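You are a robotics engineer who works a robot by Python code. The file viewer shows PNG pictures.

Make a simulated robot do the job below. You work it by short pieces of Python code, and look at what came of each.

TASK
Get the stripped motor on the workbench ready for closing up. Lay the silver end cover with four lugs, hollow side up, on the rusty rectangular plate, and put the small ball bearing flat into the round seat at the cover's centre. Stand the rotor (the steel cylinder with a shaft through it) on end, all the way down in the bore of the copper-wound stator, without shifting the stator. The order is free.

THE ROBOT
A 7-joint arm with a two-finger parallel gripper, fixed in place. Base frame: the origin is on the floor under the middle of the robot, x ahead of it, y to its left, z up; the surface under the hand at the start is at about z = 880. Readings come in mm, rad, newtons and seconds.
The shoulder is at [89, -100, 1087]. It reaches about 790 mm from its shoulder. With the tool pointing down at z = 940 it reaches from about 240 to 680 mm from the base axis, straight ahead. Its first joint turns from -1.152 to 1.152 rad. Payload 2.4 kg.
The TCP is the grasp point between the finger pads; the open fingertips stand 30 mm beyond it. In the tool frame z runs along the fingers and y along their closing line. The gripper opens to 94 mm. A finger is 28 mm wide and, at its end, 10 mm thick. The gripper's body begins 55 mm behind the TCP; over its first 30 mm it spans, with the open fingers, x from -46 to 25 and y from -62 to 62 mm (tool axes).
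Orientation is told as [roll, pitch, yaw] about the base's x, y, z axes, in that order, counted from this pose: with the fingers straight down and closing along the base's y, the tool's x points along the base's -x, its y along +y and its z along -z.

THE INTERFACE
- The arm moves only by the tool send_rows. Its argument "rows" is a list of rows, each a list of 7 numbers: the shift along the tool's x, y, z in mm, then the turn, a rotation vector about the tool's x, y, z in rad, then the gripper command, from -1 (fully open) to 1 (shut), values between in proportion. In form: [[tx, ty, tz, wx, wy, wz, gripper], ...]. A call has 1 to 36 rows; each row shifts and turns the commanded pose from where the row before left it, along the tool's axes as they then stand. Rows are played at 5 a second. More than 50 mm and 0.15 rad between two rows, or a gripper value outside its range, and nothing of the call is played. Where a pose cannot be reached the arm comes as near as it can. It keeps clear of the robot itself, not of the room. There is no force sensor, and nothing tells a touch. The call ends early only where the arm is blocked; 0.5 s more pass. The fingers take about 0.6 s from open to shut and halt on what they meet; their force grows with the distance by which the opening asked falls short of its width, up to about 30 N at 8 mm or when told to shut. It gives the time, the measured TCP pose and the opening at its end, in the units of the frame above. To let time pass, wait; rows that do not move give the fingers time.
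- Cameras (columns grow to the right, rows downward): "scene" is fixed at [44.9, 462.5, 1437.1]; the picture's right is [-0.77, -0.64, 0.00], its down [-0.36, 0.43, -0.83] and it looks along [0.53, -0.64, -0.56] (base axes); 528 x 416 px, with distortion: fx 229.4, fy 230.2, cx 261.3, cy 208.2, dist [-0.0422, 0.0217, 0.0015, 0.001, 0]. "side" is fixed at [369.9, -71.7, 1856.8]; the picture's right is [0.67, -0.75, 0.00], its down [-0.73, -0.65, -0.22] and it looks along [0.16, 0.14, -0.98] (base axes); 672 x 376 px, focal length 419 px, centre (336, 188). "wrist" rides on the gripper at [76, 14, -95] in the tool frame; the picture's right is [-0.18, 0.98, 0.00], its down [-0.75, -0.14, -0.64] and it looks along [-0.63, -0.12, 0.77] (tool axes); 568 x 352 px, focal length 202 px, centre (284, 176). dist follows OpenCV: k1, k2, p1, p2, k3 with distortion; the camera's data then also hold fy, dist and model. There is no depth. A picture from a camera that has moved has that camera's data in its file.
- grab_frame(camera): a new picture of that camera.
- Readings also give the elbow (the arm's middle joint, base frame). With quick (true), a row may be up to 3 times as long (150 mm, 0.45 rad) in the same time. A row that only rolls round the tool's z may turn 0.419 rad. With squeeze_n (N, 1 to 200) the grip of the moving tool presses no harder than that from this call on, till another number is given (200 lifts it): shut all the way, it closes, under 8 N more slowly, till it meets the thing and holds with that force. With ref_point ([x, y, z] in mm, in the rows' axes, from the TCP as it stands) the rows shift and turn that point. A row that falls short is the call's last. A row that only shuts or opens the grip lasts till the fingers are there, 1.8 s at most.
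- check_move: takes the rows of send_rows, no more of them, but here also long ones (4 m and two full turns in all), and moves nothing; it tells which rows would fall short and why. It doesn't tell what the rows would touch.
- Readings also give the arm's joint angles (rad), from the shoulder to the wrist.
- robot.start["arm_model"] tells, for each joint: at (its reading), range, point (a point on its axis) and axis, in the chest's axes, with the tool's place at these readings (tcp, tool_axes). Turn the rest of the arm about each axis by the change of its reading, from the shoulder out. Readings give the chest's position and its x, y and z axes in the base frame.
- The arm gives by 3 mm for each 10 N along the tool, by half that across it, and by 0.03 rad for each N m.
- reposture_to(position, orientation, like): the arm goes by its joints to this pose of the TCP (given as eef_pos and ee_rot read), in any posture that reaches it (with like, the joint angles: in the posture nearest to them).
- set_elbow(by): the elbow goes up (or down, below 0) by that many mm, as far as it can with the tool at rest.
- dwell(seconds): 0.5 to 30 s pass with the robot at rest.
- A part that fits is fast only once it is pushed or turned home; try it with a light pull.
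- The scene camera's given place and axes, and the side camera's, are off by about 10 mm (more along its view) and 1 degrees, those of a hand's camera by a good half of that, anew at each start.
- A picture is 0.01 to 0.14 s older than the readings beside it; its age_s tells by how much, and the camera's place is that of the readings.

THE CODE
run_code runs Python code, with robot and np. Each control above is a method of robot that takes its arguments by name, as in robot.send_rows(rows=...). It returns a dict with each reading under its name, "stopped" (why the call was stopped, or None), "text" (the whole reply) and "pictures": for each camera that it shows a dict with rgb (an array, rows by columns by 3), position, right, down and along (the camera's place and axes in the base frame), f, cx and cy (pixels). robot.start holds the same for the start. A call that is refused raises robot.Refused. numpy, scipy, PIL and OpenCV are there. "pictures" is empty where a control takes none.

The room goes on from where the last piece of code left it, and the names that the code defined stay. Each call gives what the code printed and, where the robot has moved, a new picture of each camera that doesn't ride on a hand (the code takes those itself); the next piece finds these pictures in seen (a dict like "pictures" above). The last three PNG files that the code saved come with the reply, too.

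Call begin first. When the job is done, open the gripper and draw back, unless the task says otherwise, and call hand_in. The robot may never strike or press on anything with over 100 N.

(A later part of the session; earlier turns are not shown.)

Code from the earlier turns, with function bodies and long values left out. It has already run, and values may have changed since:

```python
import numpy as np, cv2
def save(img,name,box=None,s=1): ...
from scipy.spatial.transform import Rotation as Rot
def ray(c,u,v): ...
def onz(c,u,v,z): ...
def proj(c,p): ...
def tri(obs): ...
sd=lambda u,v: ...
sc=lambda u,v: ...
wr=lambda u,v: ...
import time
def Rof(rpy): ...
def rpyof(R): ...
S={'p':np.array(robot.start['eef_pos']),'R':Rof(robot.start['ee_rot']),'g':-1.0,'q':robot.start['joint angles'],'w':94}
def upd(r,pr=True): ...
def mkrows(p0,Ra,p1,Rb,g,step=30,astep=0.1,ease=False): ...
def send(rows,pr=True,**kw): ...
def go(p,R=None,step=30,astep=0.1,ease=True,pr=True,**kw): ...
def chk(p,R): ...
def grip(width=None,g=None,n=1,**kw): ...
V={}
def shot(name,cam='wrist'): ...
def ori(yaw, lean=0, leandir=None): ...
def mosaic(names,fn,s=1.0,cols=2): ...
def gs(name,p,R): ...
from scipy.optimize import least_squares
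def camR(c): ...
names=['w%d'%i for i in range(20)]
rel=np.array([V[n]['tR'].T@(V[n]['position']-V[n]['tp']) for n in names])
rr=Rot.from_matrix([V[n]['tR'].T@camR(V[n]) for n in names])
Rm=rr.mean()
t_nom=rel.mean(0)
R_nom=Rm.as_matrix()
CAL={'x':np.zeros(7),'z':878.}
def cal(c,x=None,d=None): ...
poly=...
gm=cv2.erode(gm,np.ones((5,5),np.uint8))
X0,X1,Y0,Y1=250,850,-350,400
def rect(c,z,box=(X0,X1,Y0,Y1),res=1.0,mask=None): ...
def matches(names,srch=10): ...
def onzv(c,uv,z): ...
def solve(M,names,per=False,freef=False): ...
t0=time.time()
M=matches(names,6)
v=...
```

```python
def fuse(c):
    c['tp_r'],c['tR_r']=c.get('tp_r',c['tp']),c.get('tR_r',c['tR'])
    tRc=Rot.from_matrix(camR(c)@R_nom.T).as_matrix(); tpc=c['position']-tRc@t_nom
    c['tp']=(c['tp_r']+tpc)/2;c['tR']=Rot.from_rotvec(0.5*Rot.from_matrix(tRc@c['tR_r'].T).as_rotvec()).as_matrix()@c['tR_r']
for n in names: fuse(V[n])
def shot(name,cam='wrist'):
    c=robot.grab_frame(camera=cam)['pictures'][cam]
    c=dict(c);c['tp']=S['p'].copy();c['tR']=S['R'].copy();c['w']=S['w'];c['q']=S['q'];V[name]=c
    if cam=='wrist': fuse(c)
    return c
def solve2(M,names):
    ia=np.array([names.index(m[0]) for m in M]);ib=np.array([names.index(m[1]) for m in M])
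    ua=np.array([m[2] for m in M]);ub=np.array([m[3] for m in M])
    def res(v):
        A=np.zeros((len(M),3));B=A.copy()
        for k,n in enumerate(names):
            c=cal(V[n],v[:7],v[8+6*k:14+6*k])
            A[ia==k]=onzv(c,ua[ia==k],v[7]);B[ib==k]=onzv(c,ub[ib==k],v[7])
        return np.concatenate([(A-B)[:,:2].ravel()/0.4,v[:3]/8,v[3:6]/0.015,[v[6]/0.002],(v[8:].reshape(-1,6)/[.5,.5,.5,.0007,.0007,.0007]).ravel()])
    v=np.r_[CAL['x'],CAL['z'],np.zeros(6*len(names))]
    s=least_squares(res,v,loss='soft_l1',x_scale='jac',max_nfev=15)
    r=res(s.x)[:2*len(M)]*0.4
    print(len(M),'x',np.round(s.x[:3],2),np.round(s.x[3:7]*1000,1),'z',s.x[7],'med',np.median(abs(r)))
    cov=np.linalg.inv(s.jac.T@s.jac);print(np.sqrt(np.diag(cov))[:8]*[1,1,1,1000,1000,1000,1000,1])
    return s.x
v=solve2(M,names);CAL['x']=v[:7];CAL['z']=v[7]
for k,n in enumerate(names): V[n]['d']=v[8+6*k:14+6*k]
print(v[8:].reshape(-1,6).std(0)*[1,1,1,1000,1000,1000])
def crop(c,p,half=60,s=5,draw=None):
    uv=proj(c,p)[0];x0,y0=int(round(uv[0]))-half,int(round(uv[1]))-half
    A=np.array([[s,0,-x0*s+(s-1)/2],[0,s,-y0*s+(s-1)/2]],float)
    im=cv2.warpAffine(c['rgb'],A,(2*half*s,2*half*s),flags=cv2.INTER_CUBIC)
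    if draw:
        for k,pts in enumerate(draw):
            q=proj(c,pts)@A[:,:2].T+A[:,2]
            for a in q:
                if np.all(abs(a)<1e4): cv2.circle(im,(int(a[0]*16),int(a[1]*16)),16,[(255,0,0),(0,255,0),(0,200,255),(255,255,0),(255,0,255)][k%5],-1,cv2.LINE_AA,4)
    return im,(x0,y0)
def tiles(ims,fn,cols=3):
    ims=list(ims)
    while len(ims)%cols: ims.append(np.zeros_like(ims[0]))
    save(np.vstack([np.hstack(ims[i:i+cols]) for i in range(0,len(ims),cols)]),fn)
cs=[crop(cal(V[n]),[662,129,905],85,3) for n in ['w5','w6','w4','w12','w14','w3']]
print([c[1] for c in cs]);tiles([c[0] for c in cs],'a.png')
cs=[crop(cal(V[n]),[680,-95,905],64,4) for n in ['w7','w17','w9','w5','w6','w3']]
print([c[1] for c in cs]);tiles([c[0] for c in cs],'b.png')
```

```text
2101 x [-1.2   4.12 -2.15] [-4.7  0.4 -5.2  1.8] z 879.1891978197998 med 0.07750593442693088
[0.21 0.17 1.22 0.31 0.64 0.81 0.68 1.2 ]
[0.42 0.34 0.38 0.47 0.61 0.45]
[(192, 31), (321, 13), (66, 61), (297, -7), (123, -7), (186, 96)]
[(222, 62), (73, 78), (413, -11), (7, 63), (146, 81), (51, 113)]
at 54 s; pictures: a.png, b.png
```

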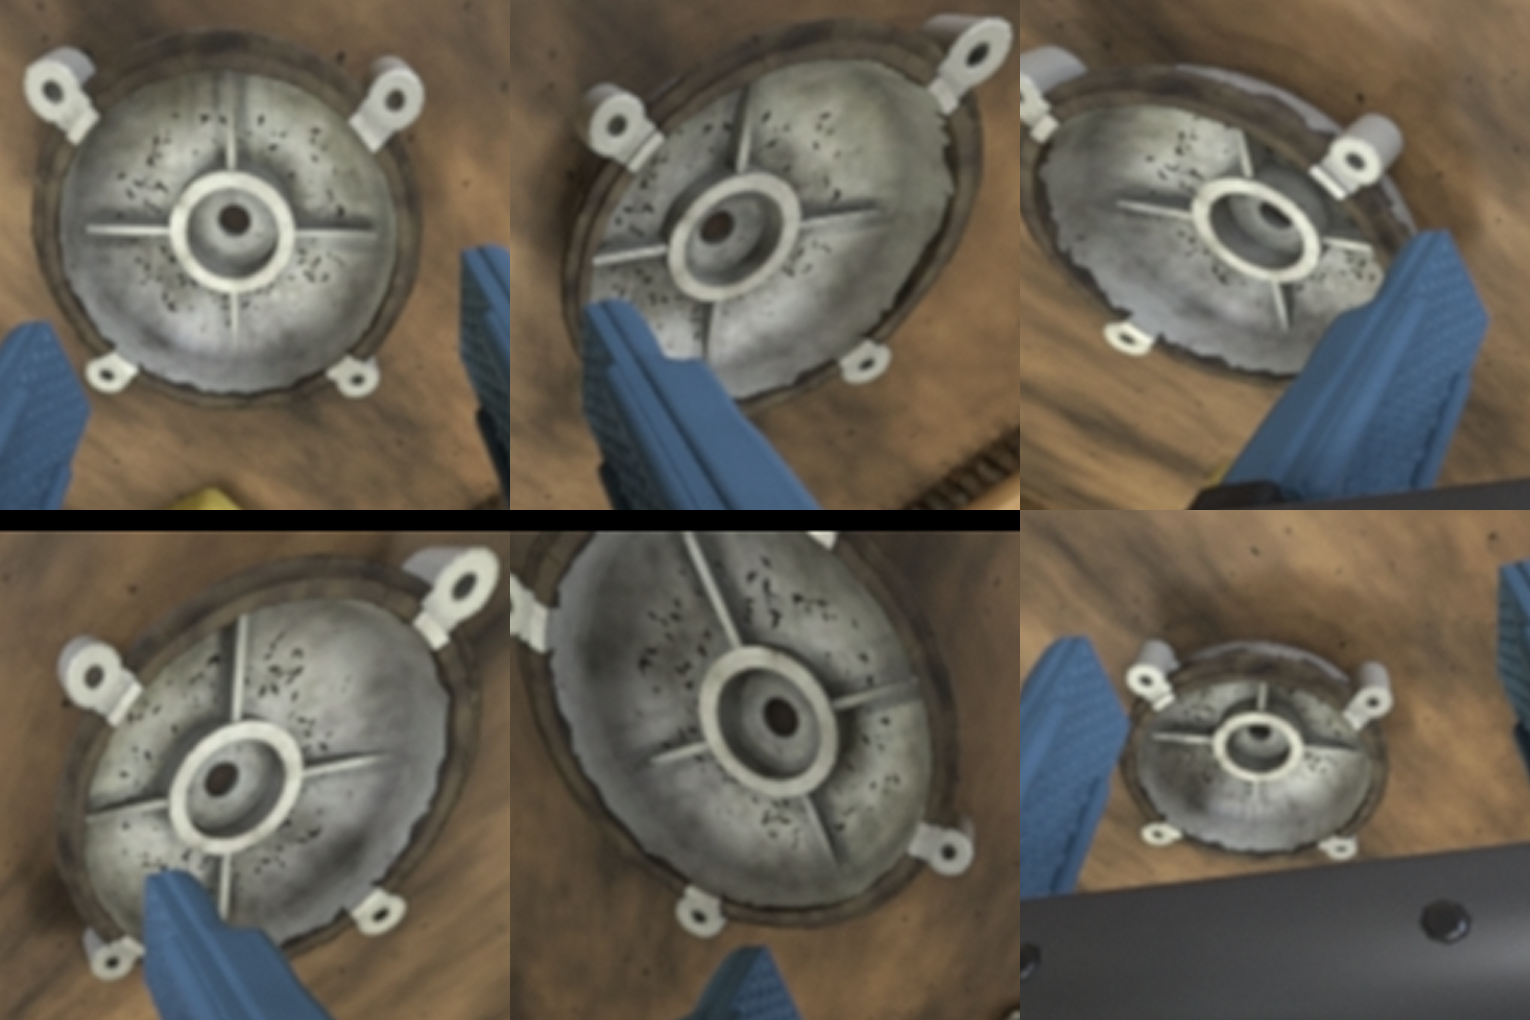

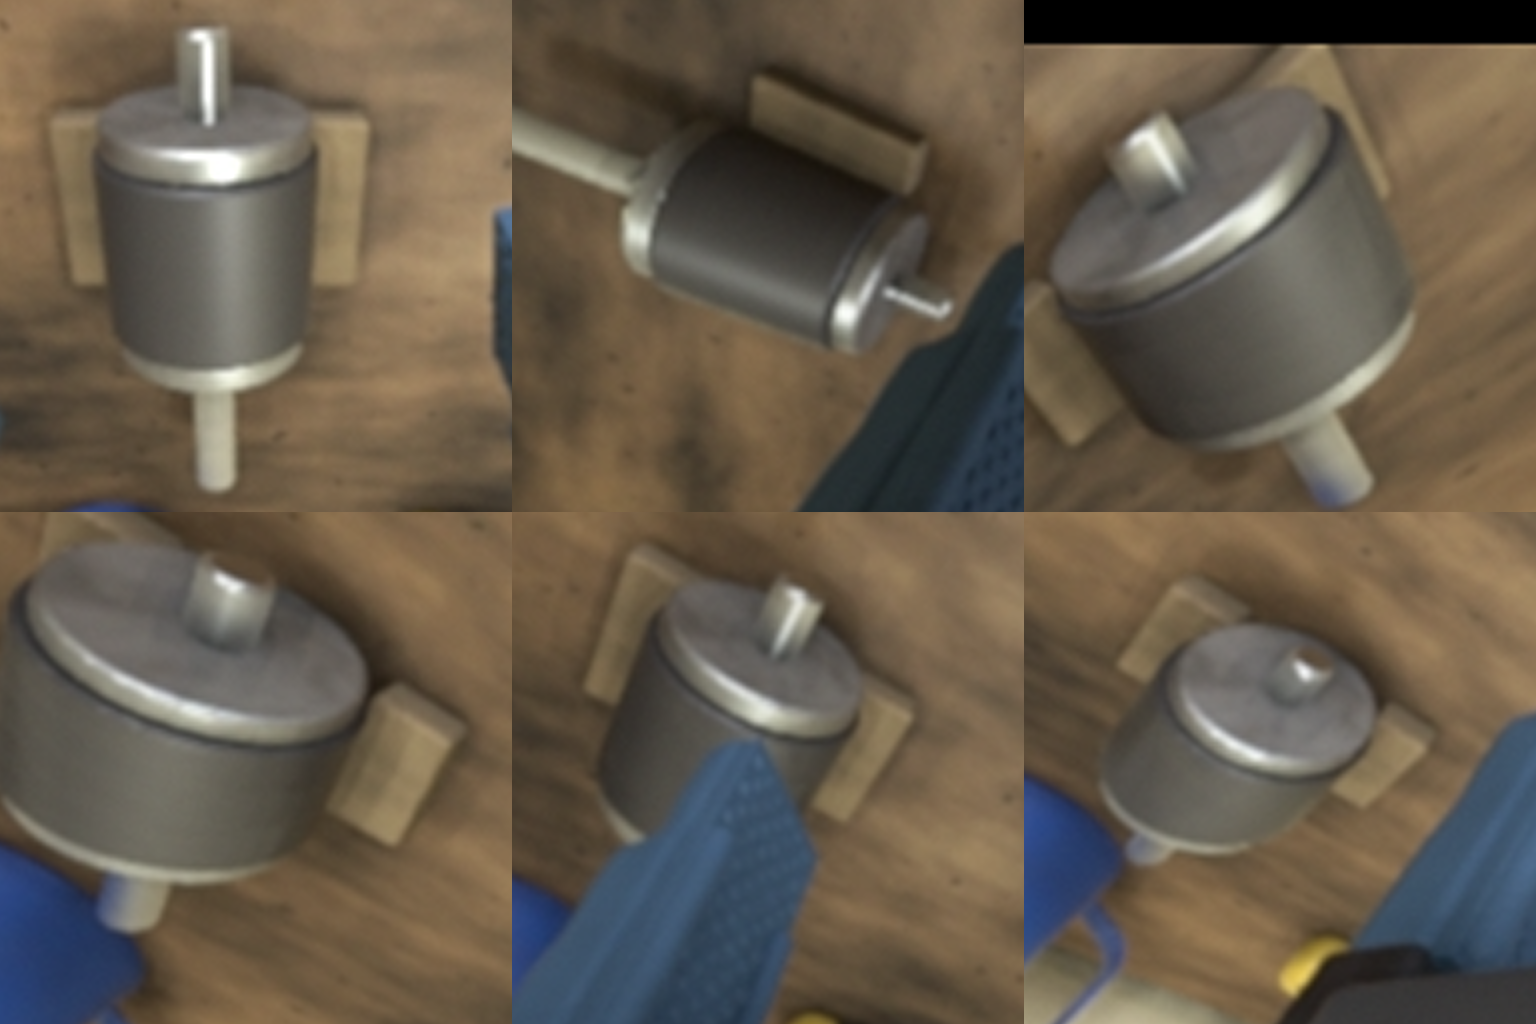

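```python
C={n:cal(V[n]) for n in names}
org={'w5':(192,31,0,0),'w6':(321,13,510,0),'w4':(66,61,1020,0),'w12':(297,-7,0,510),'w14':(123,-7,510,510),'w3':(186,96,1020,510)}
def o(n,u,v,s=3):
    a=org[n];return (C[n],a[0]+(u-a[2]-(s-1)/2)/s,a[1]+(v-a[3]-(s-1)/2)/s)
print('lug--',tri([o('w5',52,91),o('w6',616,124),o('w12',93,677),o('w3',1146,680)]))
print('lug-+',tri([o('w5',396,99),o('w6',978,53),o('w4',1355,161),o('w14',949,852),o('w3',1373,701)]))
print('lug+-',tri([o('w5',107,374),o('w4',1127,338),o('w12',381,913),o('w3',1159,833)]))
print('lug++',tri([o('w5',357,380),o('w6',867,362),o('w14',699,916),o('w3',1340,849)]))
print('hole',tri([o('w5',234,220),o('w6',716,227),o('w12',221,779),o('w14',780,717)]))
print('ring',tri([o('w5',232,232),o('w6',735,236),o('w12',235,788),o('w14',768,721),o('w4',1256,229)]))
from scipy.ndimage import map_coordinates
from scipy.optimize import minimize
def circ(cx,cy,z,r,n=60,a0=0,a1=2*np.pi):
    a=np.linspace(a0,a1,n,endpoint=False);return np.stack([cx+r*np.cos(a),cy+r*np.sin(a),np.full(n,z)],1)
def gray(c): return cv2.cvtColor(c['rgb'],cv2.COLOR_RGB2GRAY).astype(float)
def samp(c,G,pts):
    uv=proj(c,pts);return map_coordinates(G,[uv[:,1],uv[:,0]],order=1,mode='nearest')
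def fitring(cs,x0,signs,dr=0.5,chan=gray):
    Gs=[chan(c) for c in cs]
    def f(x):
        t=0
        for c,G in zip(cs,Gs):
            for k,sg in enumerate(signs):
                t+=sg*np.mean(samp(c,G,circ(x[0],x[1],x[2],x[3+k]+dr))-samp(c,G,circ(x[0],x[1],x[2],x[3+k]-dr)))
        return -t
    x0=np.array(x0,float)
    s=minimize(f,x0,method='Nelder-Mead',options=dict(initial_simplex=np.vstack([x0,x0+np.eye(len(x0))*0.7]),xatol=0.01,fatol=0.01,maxiter=3000))
    return s.x
ring0=tri([o('w5',232,232),o('w6',735,236),o('w12',235,788),o('w14',768,721),o('w4',1256,229)])[0]
seat=fitring([C[n] for n in ['w5','w6','w12','w14','w4','w15']],[*ring0,15,20],[1,-1]);print('seat',seat)
cs=[crop(C[n],[611,280,884],24,8) for n in ['w4','w5','w14','w16','w2','w13']]
print([c[1] for c in cs]);tiles([c[0] for c in cs],'a.png')
cs=[crop(C[n],[440,-160,930],100,2) for n in ['w0','w1','w9','w10','w18','w17']]
print([c[1] for c in cs]);tiles([cv2.resize(c[0],None,fx=1.25,fy=1.25) for c in cs],'b.png')
```

```text
lug-- (array([615.4,  94.8, 896.9]), [27.5, 16.2, 67.7, 26.5])
lug-+ (array([610.2, 167.5, 917. ]), [0.3, 0.1, 0.3, 0.2, 0.1])
lug+- (array([704.9,  73.1, 916.8]), [0.3, 0.3, 0.4, 0.5])
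lug++ (array([704.3, 166.9, 917.8]), [0.5, 0.6, 0.1, 0.2])
hole (array([658. , 119.9, 883.4]), [0.1, 0.3, 0.1, 0.2])
ring (array([657.3, 119.9, 897.3]), [0.4, 1.1, 1.4, 1.5, 0.6])
seat [657.93 119.96 897.94  16.43  21.69]
[(269, 99), (410, 36), (269, 147), (7, 99), (420, 155), (391, 137)]
[(196, 40), (73, 8), (160, 41), (219, 22), (169, 7), (199, -64)]
at 54 s; pictures: a.png, b.png
```

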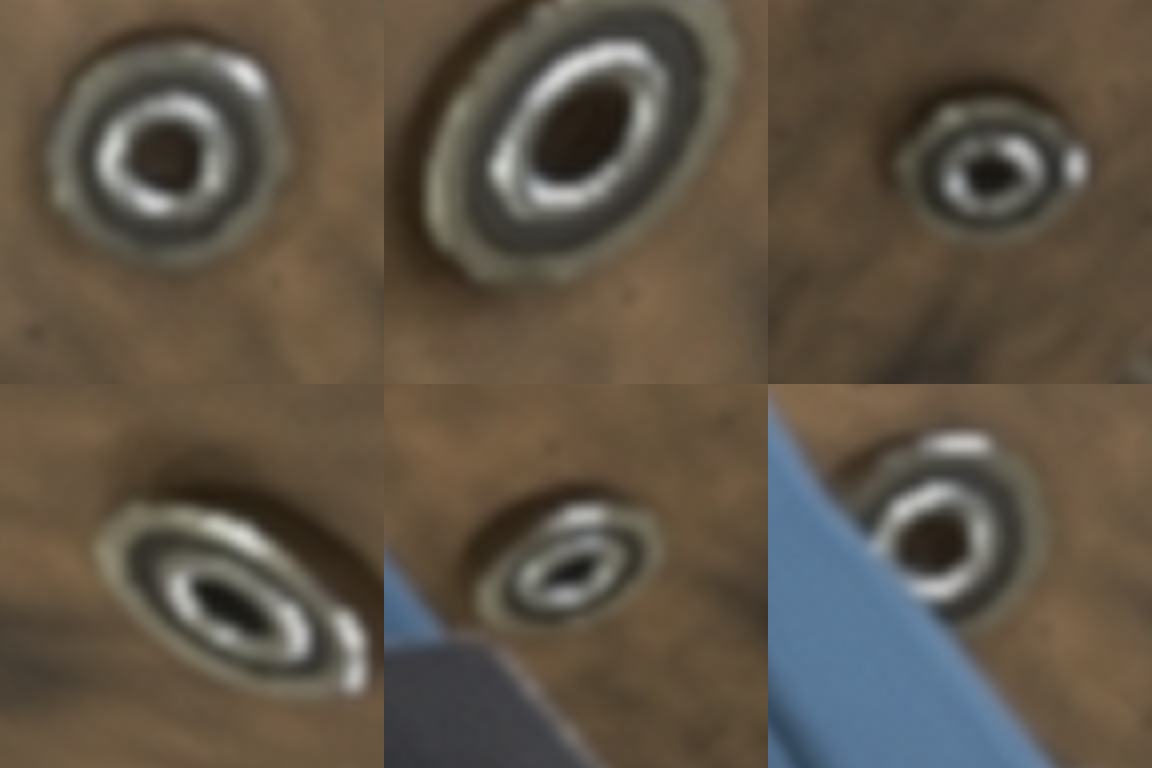

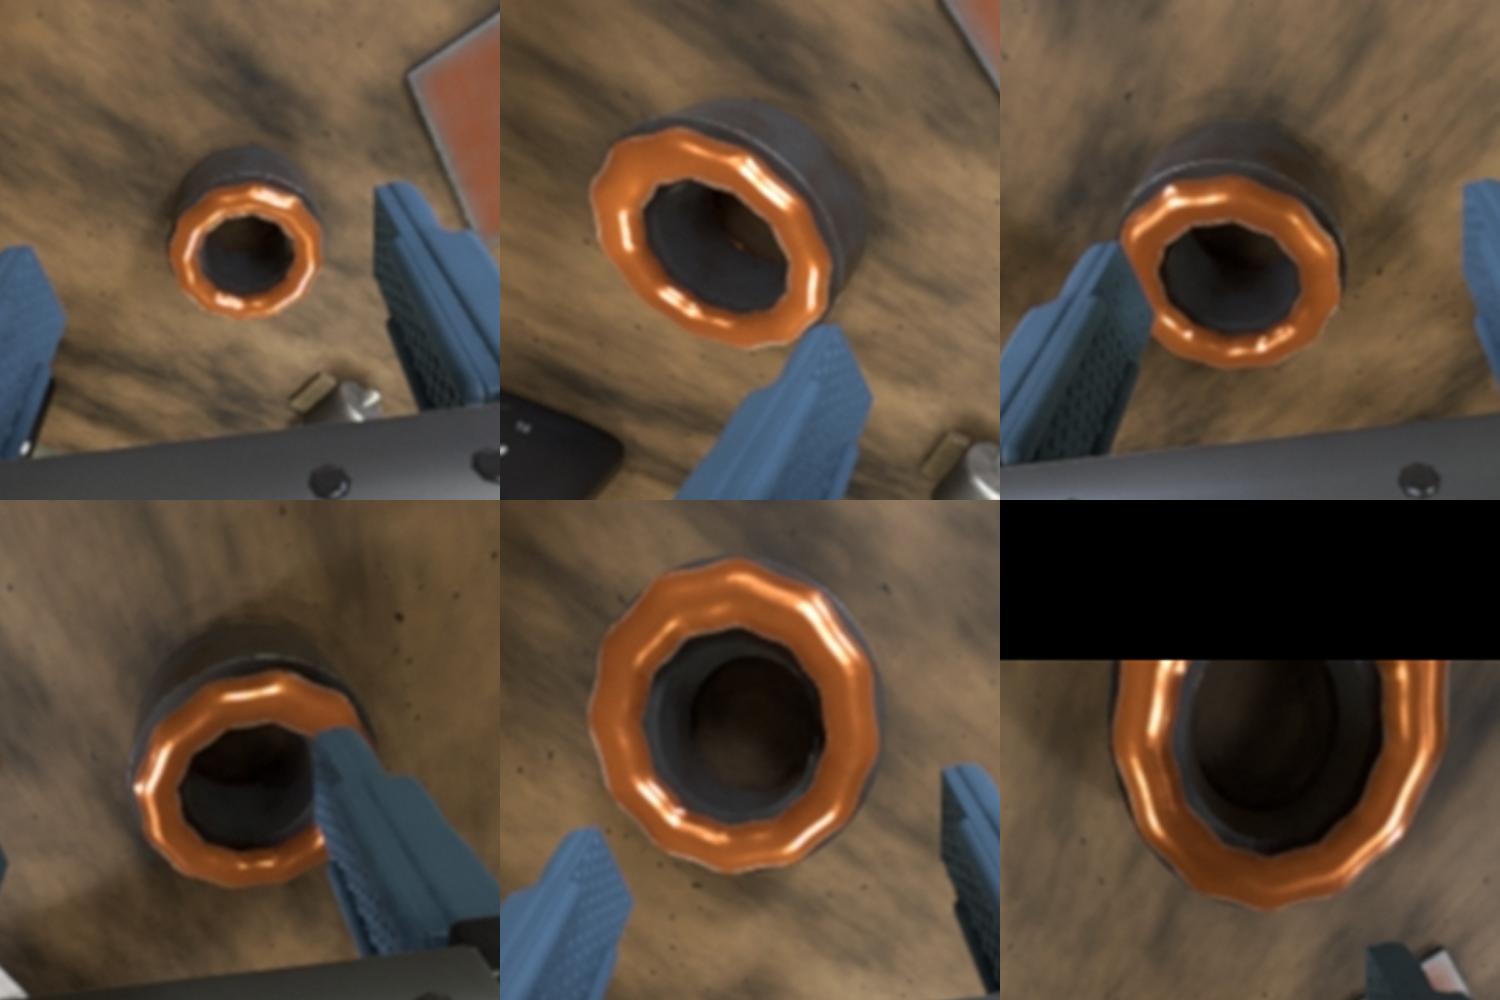

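```python
org={'w4':(269,99,0,0),'w5':(410,36,384,0),'w14':(269,147,768,0),'w16':(7,99,0,384),'w2':(420,155,384,384)}
b0=tri([o('w4',163,157,8),o('w5',580,126,8),o('w14',993,175,8),o('w16',237,607,8),o('w2',567,574,8)]);print(b0)
bear=fitring([C[n] for n in ['w4','w5','w14','w16','w2']],[*b0[0],5,8.5,12.5],[1,-1,1]);print('bearing',bear)
def cu(c):
    a=c['rgb'].astype(float);return (a[...,0]-a[...,1])/(a[...,0]+20)*255
st=fitring([C[n] for n in ['w0','w1','w9','w18','w2']],[438,-168,945,32,52],[1,-1],dr=1,chan=cu);print('stator',st)
ims=[crop(C[n],[*bear[:3]],24,8,[circ(*bear[:3],15,40),circ(*bear[:2],879.2,15,40)])[0] for n in ['w4','w5','w16']]
ims+=[crop(C[n],[*seat[:3]],96,2,[circ(*seat[:3],seat[3]),circ(*seat[:3],seat[4]),circ(*seat[:2],914,54),circ(*seat[:2],914,59)])[0] for n in ['w4','w5','w3']]
ims+=[crop(C[n],[*st[:3]],96,2,[circ(*st[:3],st[3]),circ(*st[:3],st[4])])[0] for n in ['w1','w18','w2']]
tiles(ims,'a.png')
# plate, rectified
ims=[cv2.resize(rect(C[n],882,(290,530,-70,170),0.5)[0],None,fx=1,fy=1) for n in ['w0','w2','w16']]
ims+=[rect(C[n],906,(590,790,-200,0),200/480)[0][:480,:480] for n in ['w7','w17','w9']]
tiles(ims,'b.png')
```

```text
(array([603.6, 273. , 889.2]), [0.2, 0.5, 0.2, 0.4, 0.4])
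bearing [603.78 273.65 888.77   5.36   8.92  12.94]
stator [ 432.07 -162.61  950.43   31.6    52.16]
at 54 s; pictures: a.png, b.png
```

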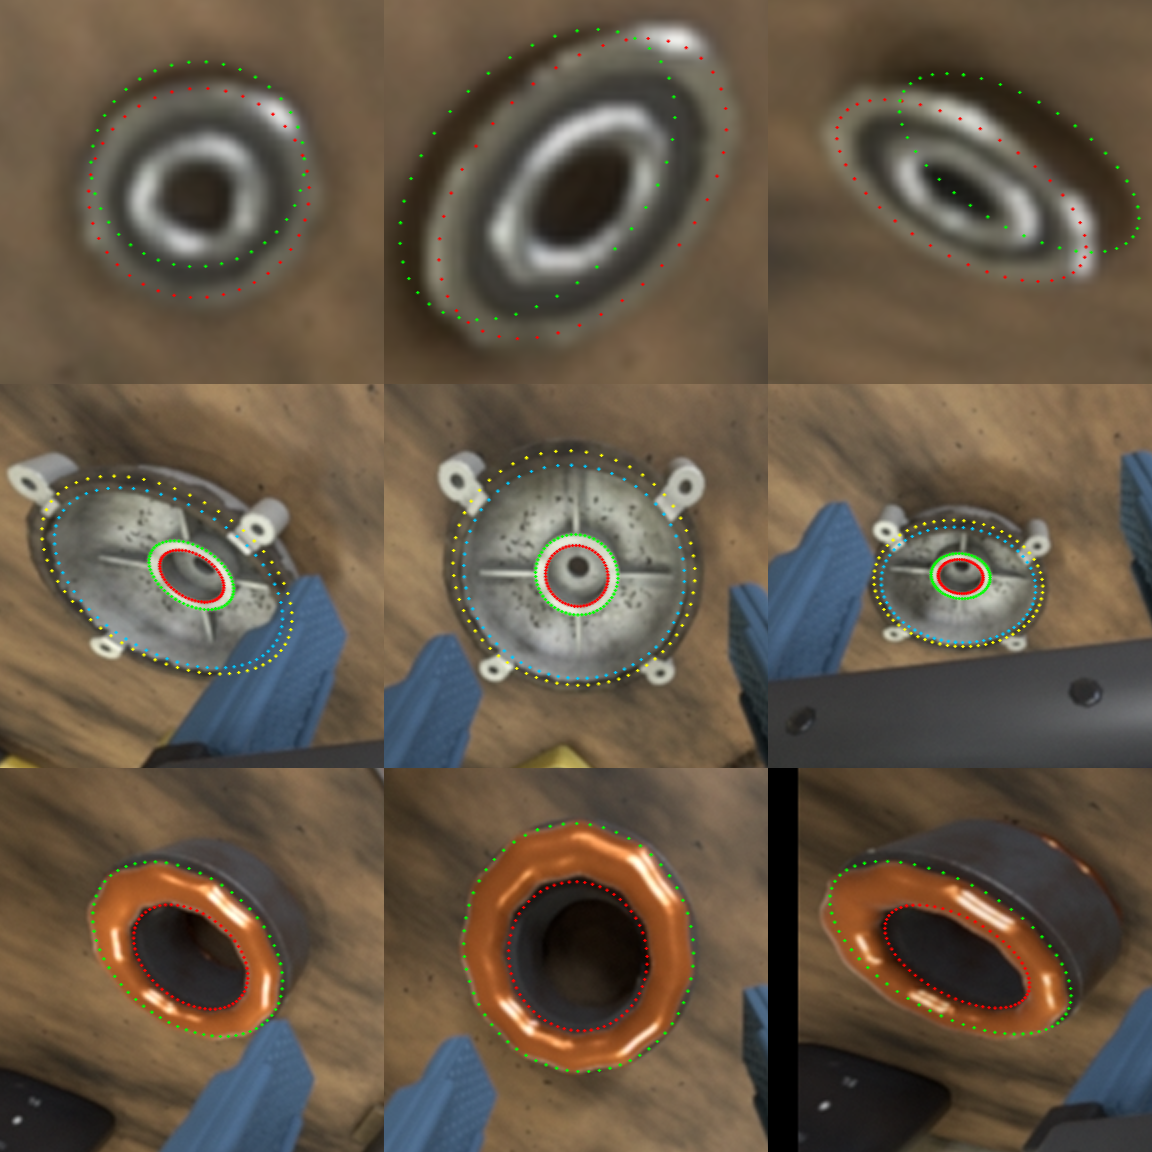

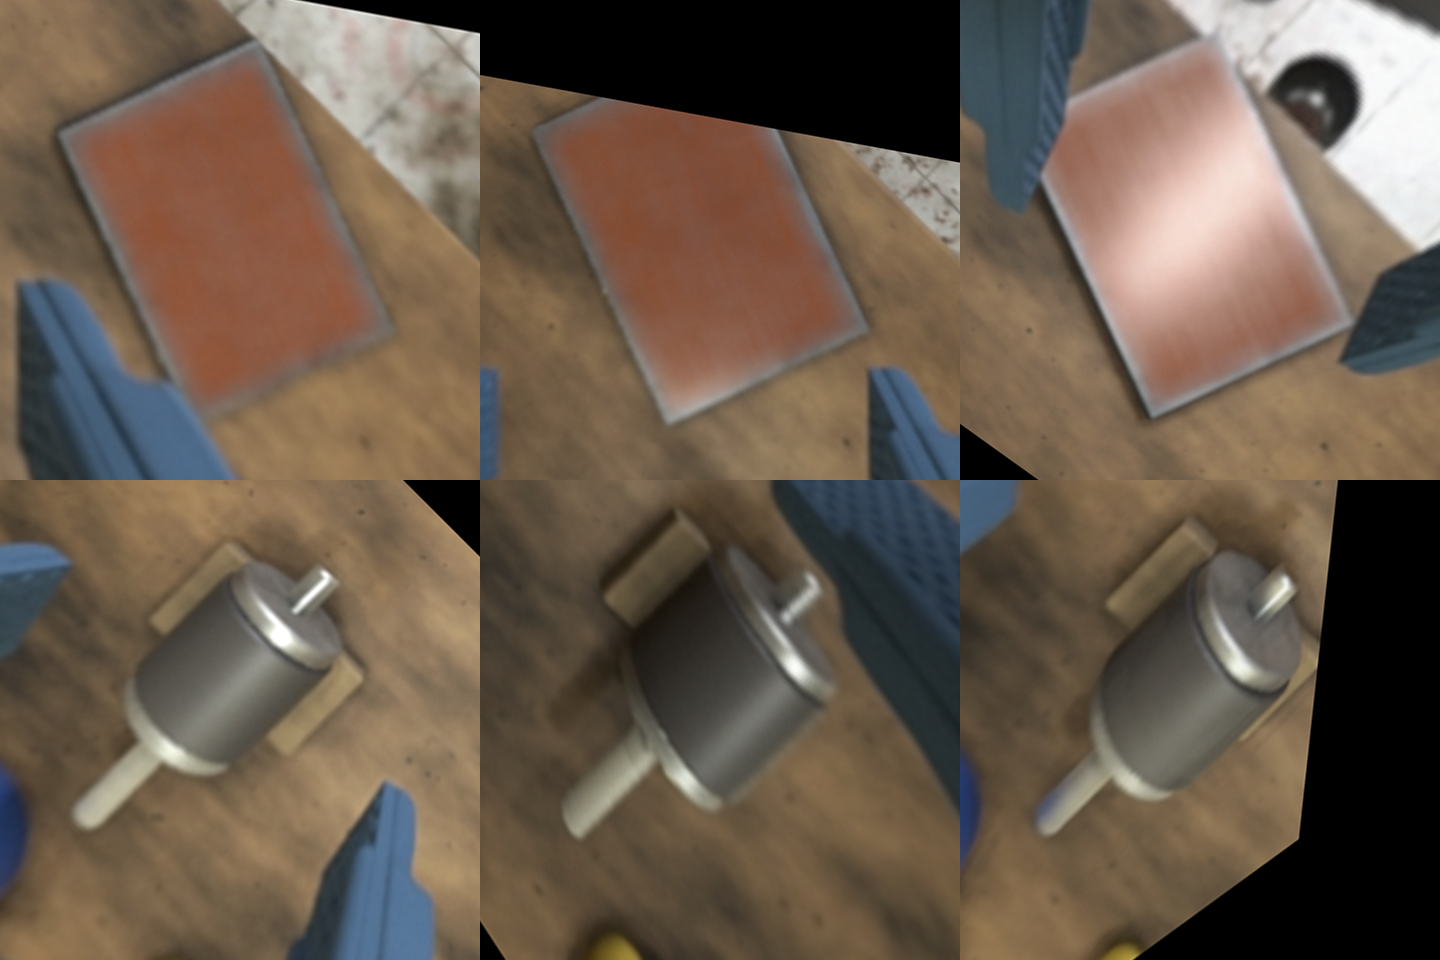

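```python
ry=-0.787
gs('r0',[600,-20,1020],ori(ry,0.0))
gs('r1',[672,-100,985],ori(ry,0.1))
gs('r2',[700,-132,985],ori(ry,0.35))
gs('r3',[670,-95,1000],ori(0.6,0.15,-0.1))
gs('r4',[665,-105,1000],ori(-2.2,0.1,-0.1))
mosaic(['r0','r1','r2','r3','r4'],'a.png',1.4)
```

```text
t 57.4 p [599.7, -19.8, 1019.7] rpy [0.002, -0.002, -0.788] w 94.0 q [0.251, -0.279, 0.75, 1.288, 0.0, 1.101, 0.815] elb [345.3, -27.3, 1315.2]  
t 59.6 p [672.4, -100.6, 985.0] rpy [-0.002, -0.097, -0.788] w 94.0 q [0.251, -0.152, 1.065, 0.812, -0.07, 1.192, 0.71] elb [395.9, -58.9, 1238.8]  
t 61.4 p [700.4, -132.8, 985.1] rpy [-0.006, -0.347, -0.788] w 94.0 q [0.253, -0.157, 1.049, 0.887, -0.272, 0.955, 0.822] elb [395.8, -56.9, 1242.4]  
t 65.6 p [670.7, -94.0, 999.7] rpy [-0.101, -0.12, 0.612] w 94.0 q [0.394, -0.319, 0.972, 0.946, -0.003, 1.066, -0.679] elb [379.5, -71.5, 1265.5]  
t 72.6 p [665.0, -105.6, 999.0] rpy [0.084, 0.05, -2.197] w 94.0 q [0.141, 0.023, 0.984, 0.922, 0.007, 1.138, 2.033] elb [384.2, -62.3, 1258.0]
at 73 s; pictures: scene, side, a.png
```

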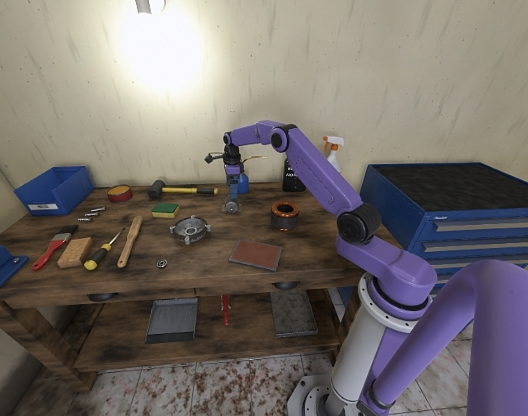

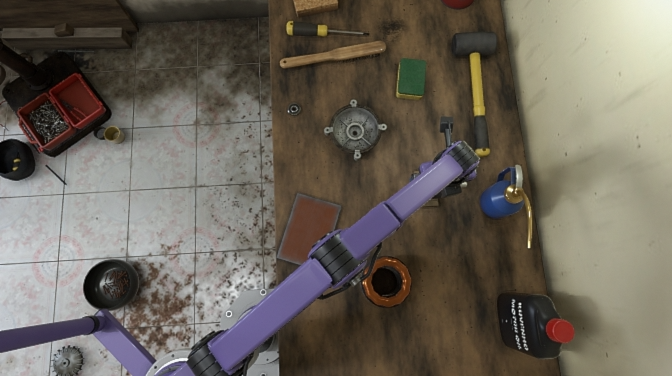

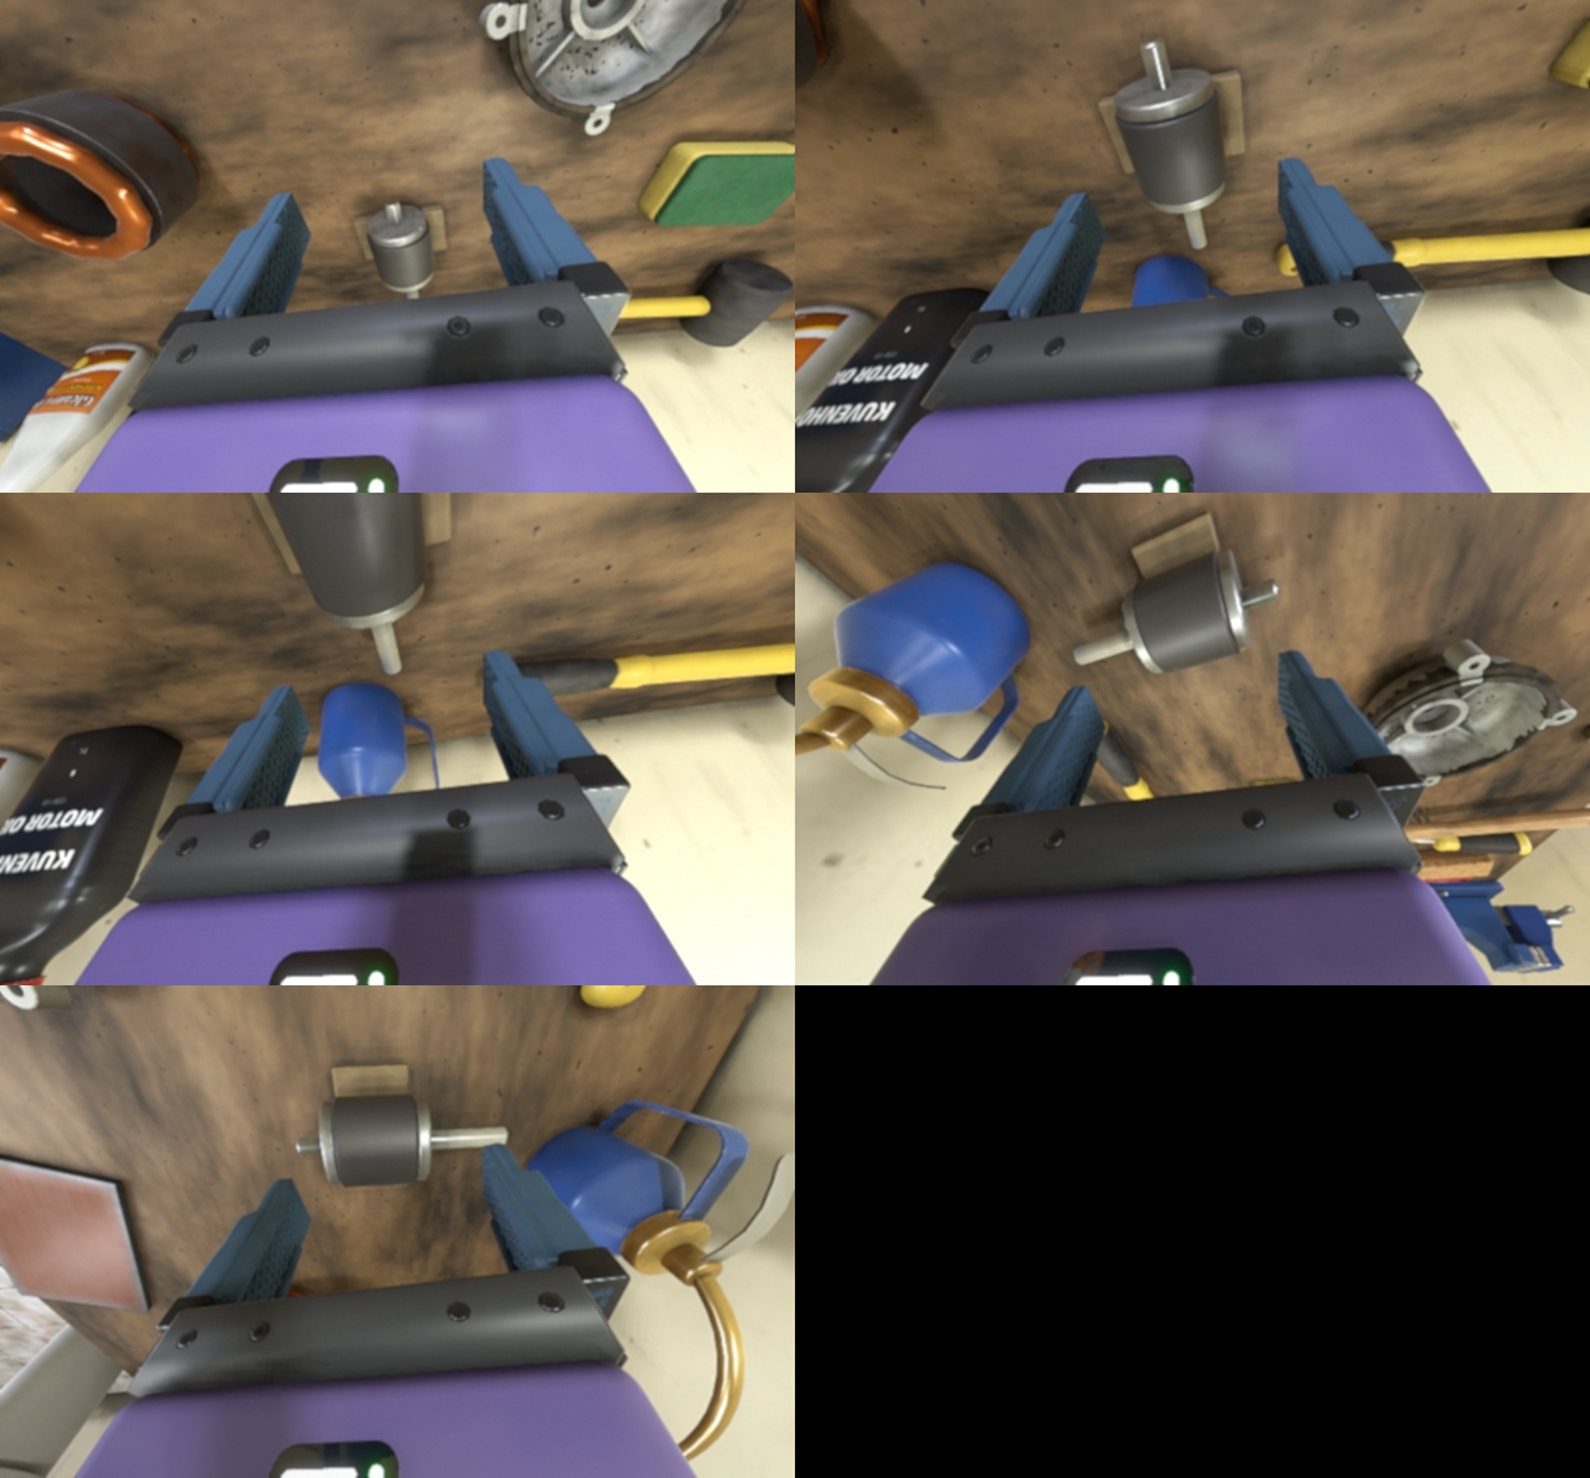

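```python
EXCL=[(658,120,85),(432,-163,65),(680,-105,62),(790,-215,60)]
def prep(n,mask=None):
    c=cal(V[n]);im,m,d=rect(c,CAL['z'],mask=gm if mask is None else mask)
    hsv=cv2.cvtColor(cv2.GaussianBlur(im,(0,0),1.5),cv2.COLOR_RGB2HSV)
    g=np.log(cv2.cvtColor(im,cv2.COLOR_RGB2GRAY).astype(np.float32)+10)
    g=cv2.GaussianBlur(g,(0,0),1.0)-cv2.GaussianBlur(g,(0,0),5)
    ok=(m>0)&(d<400)&(hsv[...,0]>8)&(hsv[...,0]<22)&(hsv[...,1]>25)&(hsv[...,1]<165)
    gx,gy=np.meshgrid(np.arange(X0,X1),np.arange(Y0,Y1),indexing='ij')
    ok&=((gx-309)*0.667-(gy-62)*0.745>8)
    for (x,y,r) in EXCL: ok&=np.hypot(gx-x,gy-y)>r
    return (g,cv2.blur(ok.astype(np.float32),(37,37))>0.985,c)
MAP={n:prep(n) for n in names}
def refine(n,mask=None,srch=5,step=12,add=False):
    V[n].pop('d',None)
    ga,oa,ca=prep(n,mask);h=15;uv=[];pw=[]
    for b,(gb,ob,cb) in MAP.items():
        if b==n: continue
        ok=oa&ob
        for x in range(30,X1-X0-30,step):
            for y in range(30,Y1-Y0-30,step):
                if ok[x,y]:
                    r=cv2.matchTemplate(gb[x-h-srch:x+h+srch+1,y-h-srch:y+h+srch+1],ga[x-h:x+h+1,y-h:y+h+1],cv2.TM_CCOEFF_NORMED)
                    k=np.unravel_index(r.argmax(),r.shape)
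                    if r[k]>0.7 and 0<k[0]<2*srch and 0<k[1]<2*srch:
                        q=r[k[0]-1:k[0]+2,k[1]-1:k[1]+2]
                        gr=np.array([q[2,1]-q[0,1],q[1,2]-q[1,0]])/2
                        H=np.array([[q[2,1]+q[0,1]-2*q[1,1],(q[2,2]+q[0,0]-q[0,2]-q[2,0])/4],[0,q[1,2]+q[1,0]-2*q[1,1]]]);H[1,0]=H[0,1]
                        if np.linalg.eigvalsh(H).max()>-0.02: continue
                        s=-np.linalg.solve(H,gr)
                        uv.append(proj(ca,[X0+x,Y0+y,CAL['z']])[0]);pw.append([X0+x+k[0]-srch+s[0],Y0+y+k[1]-srch+s[1]])
    if len(uv)<8:
        print(n,'few matches',len(uv));C[n]=cal(V[n]);return C[n]
    uv=np.array(uv);pw=np.array(pw)
    f=lambda d:np.r_[(onzv(cal(V[n],None,d),uv,CAL['z'])[:,:2]-pw).ravel()/0.4,d/[.5,.5,.5,.0007,.0007,.0007]]
    s=least_squares(f,np.zeros(6),loss='soft_l1',x_scale='jac')
    V[n]['d']=s.x;C[n]=cal(V[n])
    print(n,len(uv),'d',s.x*[1,1,1,1000,1000,1000],'med',round(np.median(abs(s.fun[:-6]))*0.4,2),'tcp',V[n]['tp']+s.x[:3])
    if add: MAP[n]=prep(n,mask)
    return C[n]
for n in ['r0','r1','r2','r3','r4']: refine(n,add=True)
def unit(v): v=np.array(v,float);return v/np.linalg.norm(v)
def cylsil(c,p0,a,s0,s1,r,n=12):
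    # two silhouette lines
    v=c['position']-p0;v=v-a*(v@a);d=np.linalg.norm(v);e=v/d;f=np.cross(a,e)
    ca=r/d;sa=np.sqrt(1-ca*ca);ss=np.linspace(s0,s1,n)[:,None]
    return np.vstack([p0+ss*a+r*(ca*e+sg*sa*f) for sg in (1,-1)])
def ringa(c,p0,a,s,r,n=24,half=0):
    v=c['position']-p0;v=v-a*(v@a);d=np.linalg.norm(v);e=v/d;f=np.cross(a,e)
    m=np.arccos(r/d)
    t=np.linspace(0,2*np.pi,n,endpoint=False) if half==0 else (np.linspace(-m,m,n) if half>0 else np.linspace(m,2*np.pi-m,n))
    return p0+s*a+r*(np.cos(t)[:,None]*e+np.sin(t)[:,None]*f)
RD=dict(s1=20,s2=26,s3=82,s4=88,L=146,rb=28,re=26.5,rs=6)
def rotor_draw(c,p0,a,D=RD):
    return [np.vstack([cylsil(c,p0,a,D['s2'],D['s3'],D['rb']),ringa(c,p0,a,D['s2'],D['rb'],14,1),ringa(c,p0,a,D['s3'],D['rb'],14,1)]),
            np.vstack([ringa(c,p0,a,D['s1'],D['re']),ringa(c,p0,a,D['s4'],D['re'],14,1)]),
            np.vstack([cylsil(c,p0,a,0,D['s1'],D['rs'],5),cylsil(c,p0,a,D['s4'],D['L'],D['rs']),ringa(c,p0,a,0,D['rs'],10),ringa(c,p0,a,D['L'],D['rs'],10)])]
rp=np.array([628.3,-61.7,907.]);ra=unit([0.705,-0.709,0])
tiles([crop(C[n],rp+70*ra,85,3,rotor_draw(C[n],rp,ra))[0] for n in ['r1','r2','r3','r4','w7','w17']],'a.png')
```

```text
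r0 955 d [0.08 0.05 0.   0.04 0.49 0.56] med 0.07 tcp [ 599.97  -20.14 1019.67]
r1 658 d [-0.11 -0.28  0.14 -1.39  0.12  0.78] med 0.08 tcp [ 672.31 -101.    985.33]
r2 347 d [ 0.    0.92 -0.36  0.43  0.13  0.66] med 0.07 tcp [ 700.18 -131.73  984.6 ]
r3 369 d [ 0.11  0.47  0.08 -0.4   0.32  0.01] med 0.09 tcp [670.43 -93.35 999.8 ]
r4 1014 d [-0.53  0.6   0.1  -0.66 -0.17 -0.5 ] med 0.11 tcp [ 664.79 -104.68  999.13]
at 73 s; pictures: a.png
```

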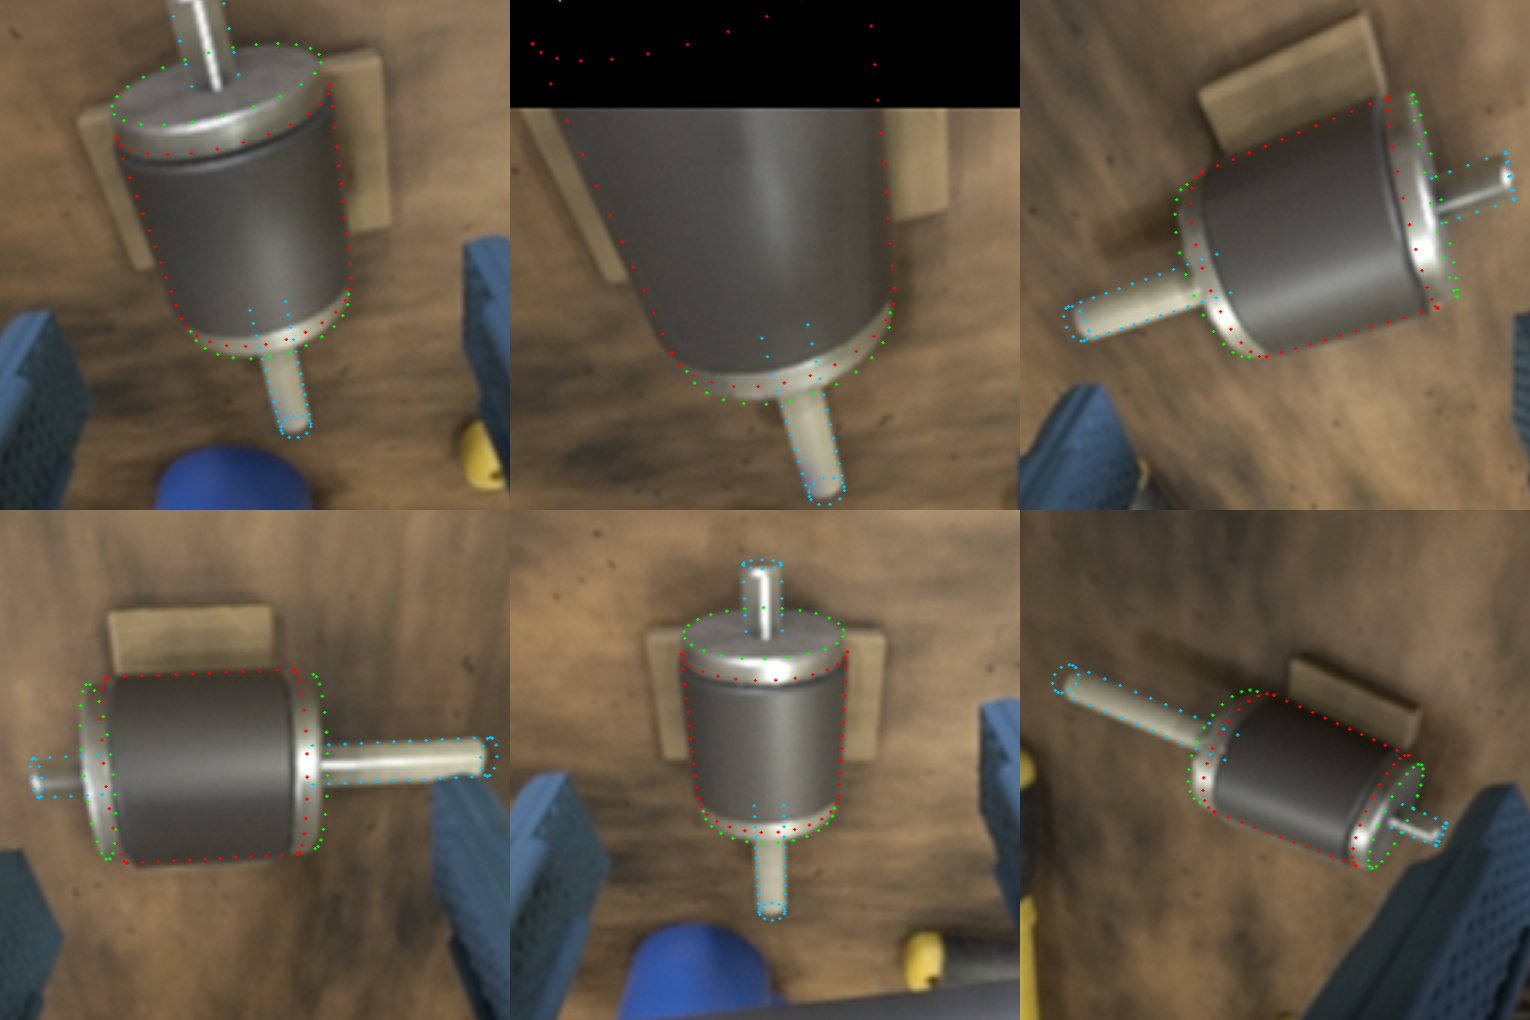

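```python
def toolcam(c):
    cc=dict(c);cc['tp']=np.zeros(3);cc['tR']=np.eye(3);cc.pop('d',None);return cal(cc)
tc=toolcam(V['r2']);print(tc['position'])
def planeview(c,o,e1,e2,n1,n2,res):
    g=o+np.arange(n2)[:,None,None]*res*np.array(e2)+np.arange(n1)[None,:,None]*res*np.array(e1)
    uv=proj(c,g.reshape(-1,3)).reshape(n2,n1,2).astype(np.float32)
    return cv2.remap(c['rgb'],uv[...,0],uv[...,1],cv2.INTER_CUBIC)
ims=[]
for y in (-47,47):
    im=planeview(tc,np.array([-30,y,-50.]),[1,0,0],[0,0,1],360,600,1/6)
    im=np.clip(im*1.6,0,255).astype(np.uint8)
    for x in (-14,0,14): im[::4,(x+30)*6]=255
    for z in (-30,0,15,30): im[(z+50)*6,::4]=255
    ims.append(im)
tiles(ims,'a.png',2)
# edge fit helper (colour gradient across the projected contour)
def lab(c): return cv2.GaussianBlur(cv2.cvtColor(c['rgb'],cv2.COLOR_RGB2LAB).astype(np.float32),(0,0),0.6)*np.array([1,2.5,2.5],np.float32)
def gmag(c):
    L=lab(c);gx=cv2.Sobel(L,cv2.CV_32F,1,0)/8;gy=cv2.Sobel(L,cv2.CV_32F,0,1)/8
    return np.sqrt((gx**2+gy**2).sum(2))
def edge_score(c,G,pts):
    uv=proj(c,pts);return np.sqrt(map_coordinates(G,[uv[:,1],uv[:,0]],order=3,mode='constant').clip(0)).sum()
ns=['r1','r2','r3','r4','w7','w17','w9','w5'];Gs={n:gmag(C[n]) for n in ns}
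side_=np.array([0.709,0.705,0])
def unpack(x): 
    a=unit(ra+side_*x[2]/100+np.array([0,0,x[3]/100]));return rp+x[0]*side_+np.array([0,0,x[1]])+60*(ra-a),a
def f(x):
    p,a=unpack(x);t=0
    for n in ns:
        t+=edge_score(C[n],Gs[n],np.vstack([cylsil(C[n],p,a,32,76,x[4],20),cylsil(C[n],p,a,110,140,x[5],12)]))
    return -t
x0=np.array([0,0,0,0,28,6.]);s=minimize(f,x0,method='Nelder-Mead',options=dict(initial_simplex=np.vstack([x0,x0+np.eye(6)*0.5])))
print(s.x,unpack(s.x));rp2,ra2=unpack(s.x)
org={}
for n,ox,oy in [('r1',0,0),('r3',1020,0),('r4',0,510),('w7',510,510),('w17',1020,510)]:
    org[n]=(*crop(C[n],rp+70*ra,85,3)[1],ox,oy)
for nm,ob in dict(a=[o('r1',378,62),o('r4',110,614),o('w7',884,637)],b=[o('r1',389,226),o('r4',271,607),o('w7',876,760)],c=[o('r1',80,120),o('r3',1365,14),o('w7',647,637)],d=[o('r1',137,268),o('r3',1200,95),o('w7',664,760)]).items():
    p,e=tri(ob);print(nm,p,e,(p-rp2)@ra2,(p-rp2)@side_)
```

```text
[ 74.79  18.62 -96.66]
[-0.42  0.92  0.54  0.88 29.12  6.11] (array([627.77, -62.23, 907.39]), array([ 0.71, -0.71,  0.01]))
a [678.1 -51.6 889.6] [0.6, 0.0, 0.6] 28.024699337509887 43.17664963759042
b [712.5 -85.3 891.2] [0.6, 0.3, 0.8] 76.19203071923594 43.807749637590405
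c [ 617.1 -112.1  888.7] [0.4, 0.5, 0.4] 27.440564029177473 -42.72485036240957
d [ 651.3 -145.8  891.7] [0.6, 0.1, 0.7] 75.47846096616391 -42.23555036240963
at 73 s; pictures: a.png
```

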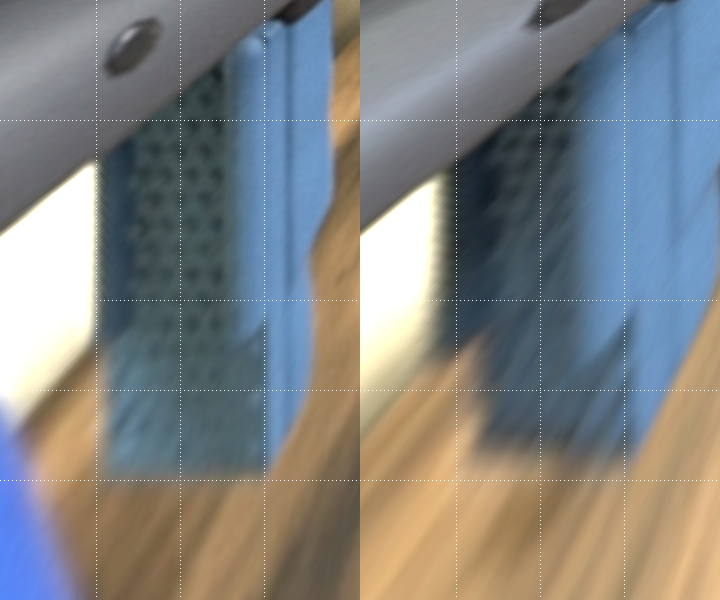

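```python
ra=unit([ra2[0],ra2[1],0]);ry=np.arctan2(ra[1],ra[0]);Z=np.array([0,0,1.]);ZT=879.2
rp=rp2.copy();rp[2]=908.0;side_=np.cross(Z,ra)
print(ra,ry,rp)
SG=129.5;GZ=17.
def Gpath(th):
    t1=np.arctan2(23,20)
    if th<=t1: u=21+(SG-21)*np.cos(th)-29*np.sin(th); z=(SG-21)*np.sin(th)+29*np.cos(th)
    else: u=21-30.5+(SG-1)*np.cos(th)-6*np.sin(th); z=(SG-1)*np.sin(th)+6*np.cos(th)
    p=rp+u*ra;p[2]=ZT+z;return p
def leanof(th): return 0.38*max(0,1-th/np.radians(70))
def pose_th(th):
    R=ori(ry,leanof(th));return Gpath(th)-GZ*R[:,2],R
def pathrows(poses,g):
    rows=[]
    for (pa,Ra),(pb,Rb) in zip(poses[:-1],poses[1:]):
        rows.append([*map(float,Ra.T@(pb-pa)),*map(float,Rot.from_matrix(Ra.T@Rb).as_rotvec()),float(g)])
    return rows
p0,Rg=pose_th(0);print(p0)
go([665,-105,1010],ori(ry,0.1),pr=False)
go(p0+[0,0,60],Rg)
grip(44)
poses=[(S['p'],S['R'])]+[pose_th(np.radians(t)) for t in range(0,91,5)]
print(robot.check_move(rows=pathrows(poses,S['g']))['text'])
shot('g0');refine('g0')
tiles([crop(C['g0'],rp+130*ra,100,4,rotor_draw(C['g0'],rp,ra))[0]],'a.png',1)
```

```text
[ 0.71 -0.71  0.  ] -0.7828063916186435 [627.77 -62.23 908.  ]
[ 715.11 -149.12  923.99]
t 77.7 p [713.7, -148.5, 984.7] rpy [0.0, -0.379, -0.781] w 94.0 q [0.234, -0.11, 1.11, 0.771, -0.279, 0.969, 0.782] elb [402.4, -62.3, 1227.9]  
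t 78.4 p [713.7, -148.5, 984.8] rpy [0.0, -0.379, -0.781] w 43.7 q [0.234, -0.11, 1.11, 0.773, -0.279, 0.969, 0.782] elb [402.4, -62.3, 1227.9]  
every row is in reach
g0 347 d [ 0.99 -0.42 -0.33 -1.62 -0.11  0.11] med 0.08 tcp [ 715.37 -148.81  984.46]
at 78 s; pictures: scene, side, a.png
```

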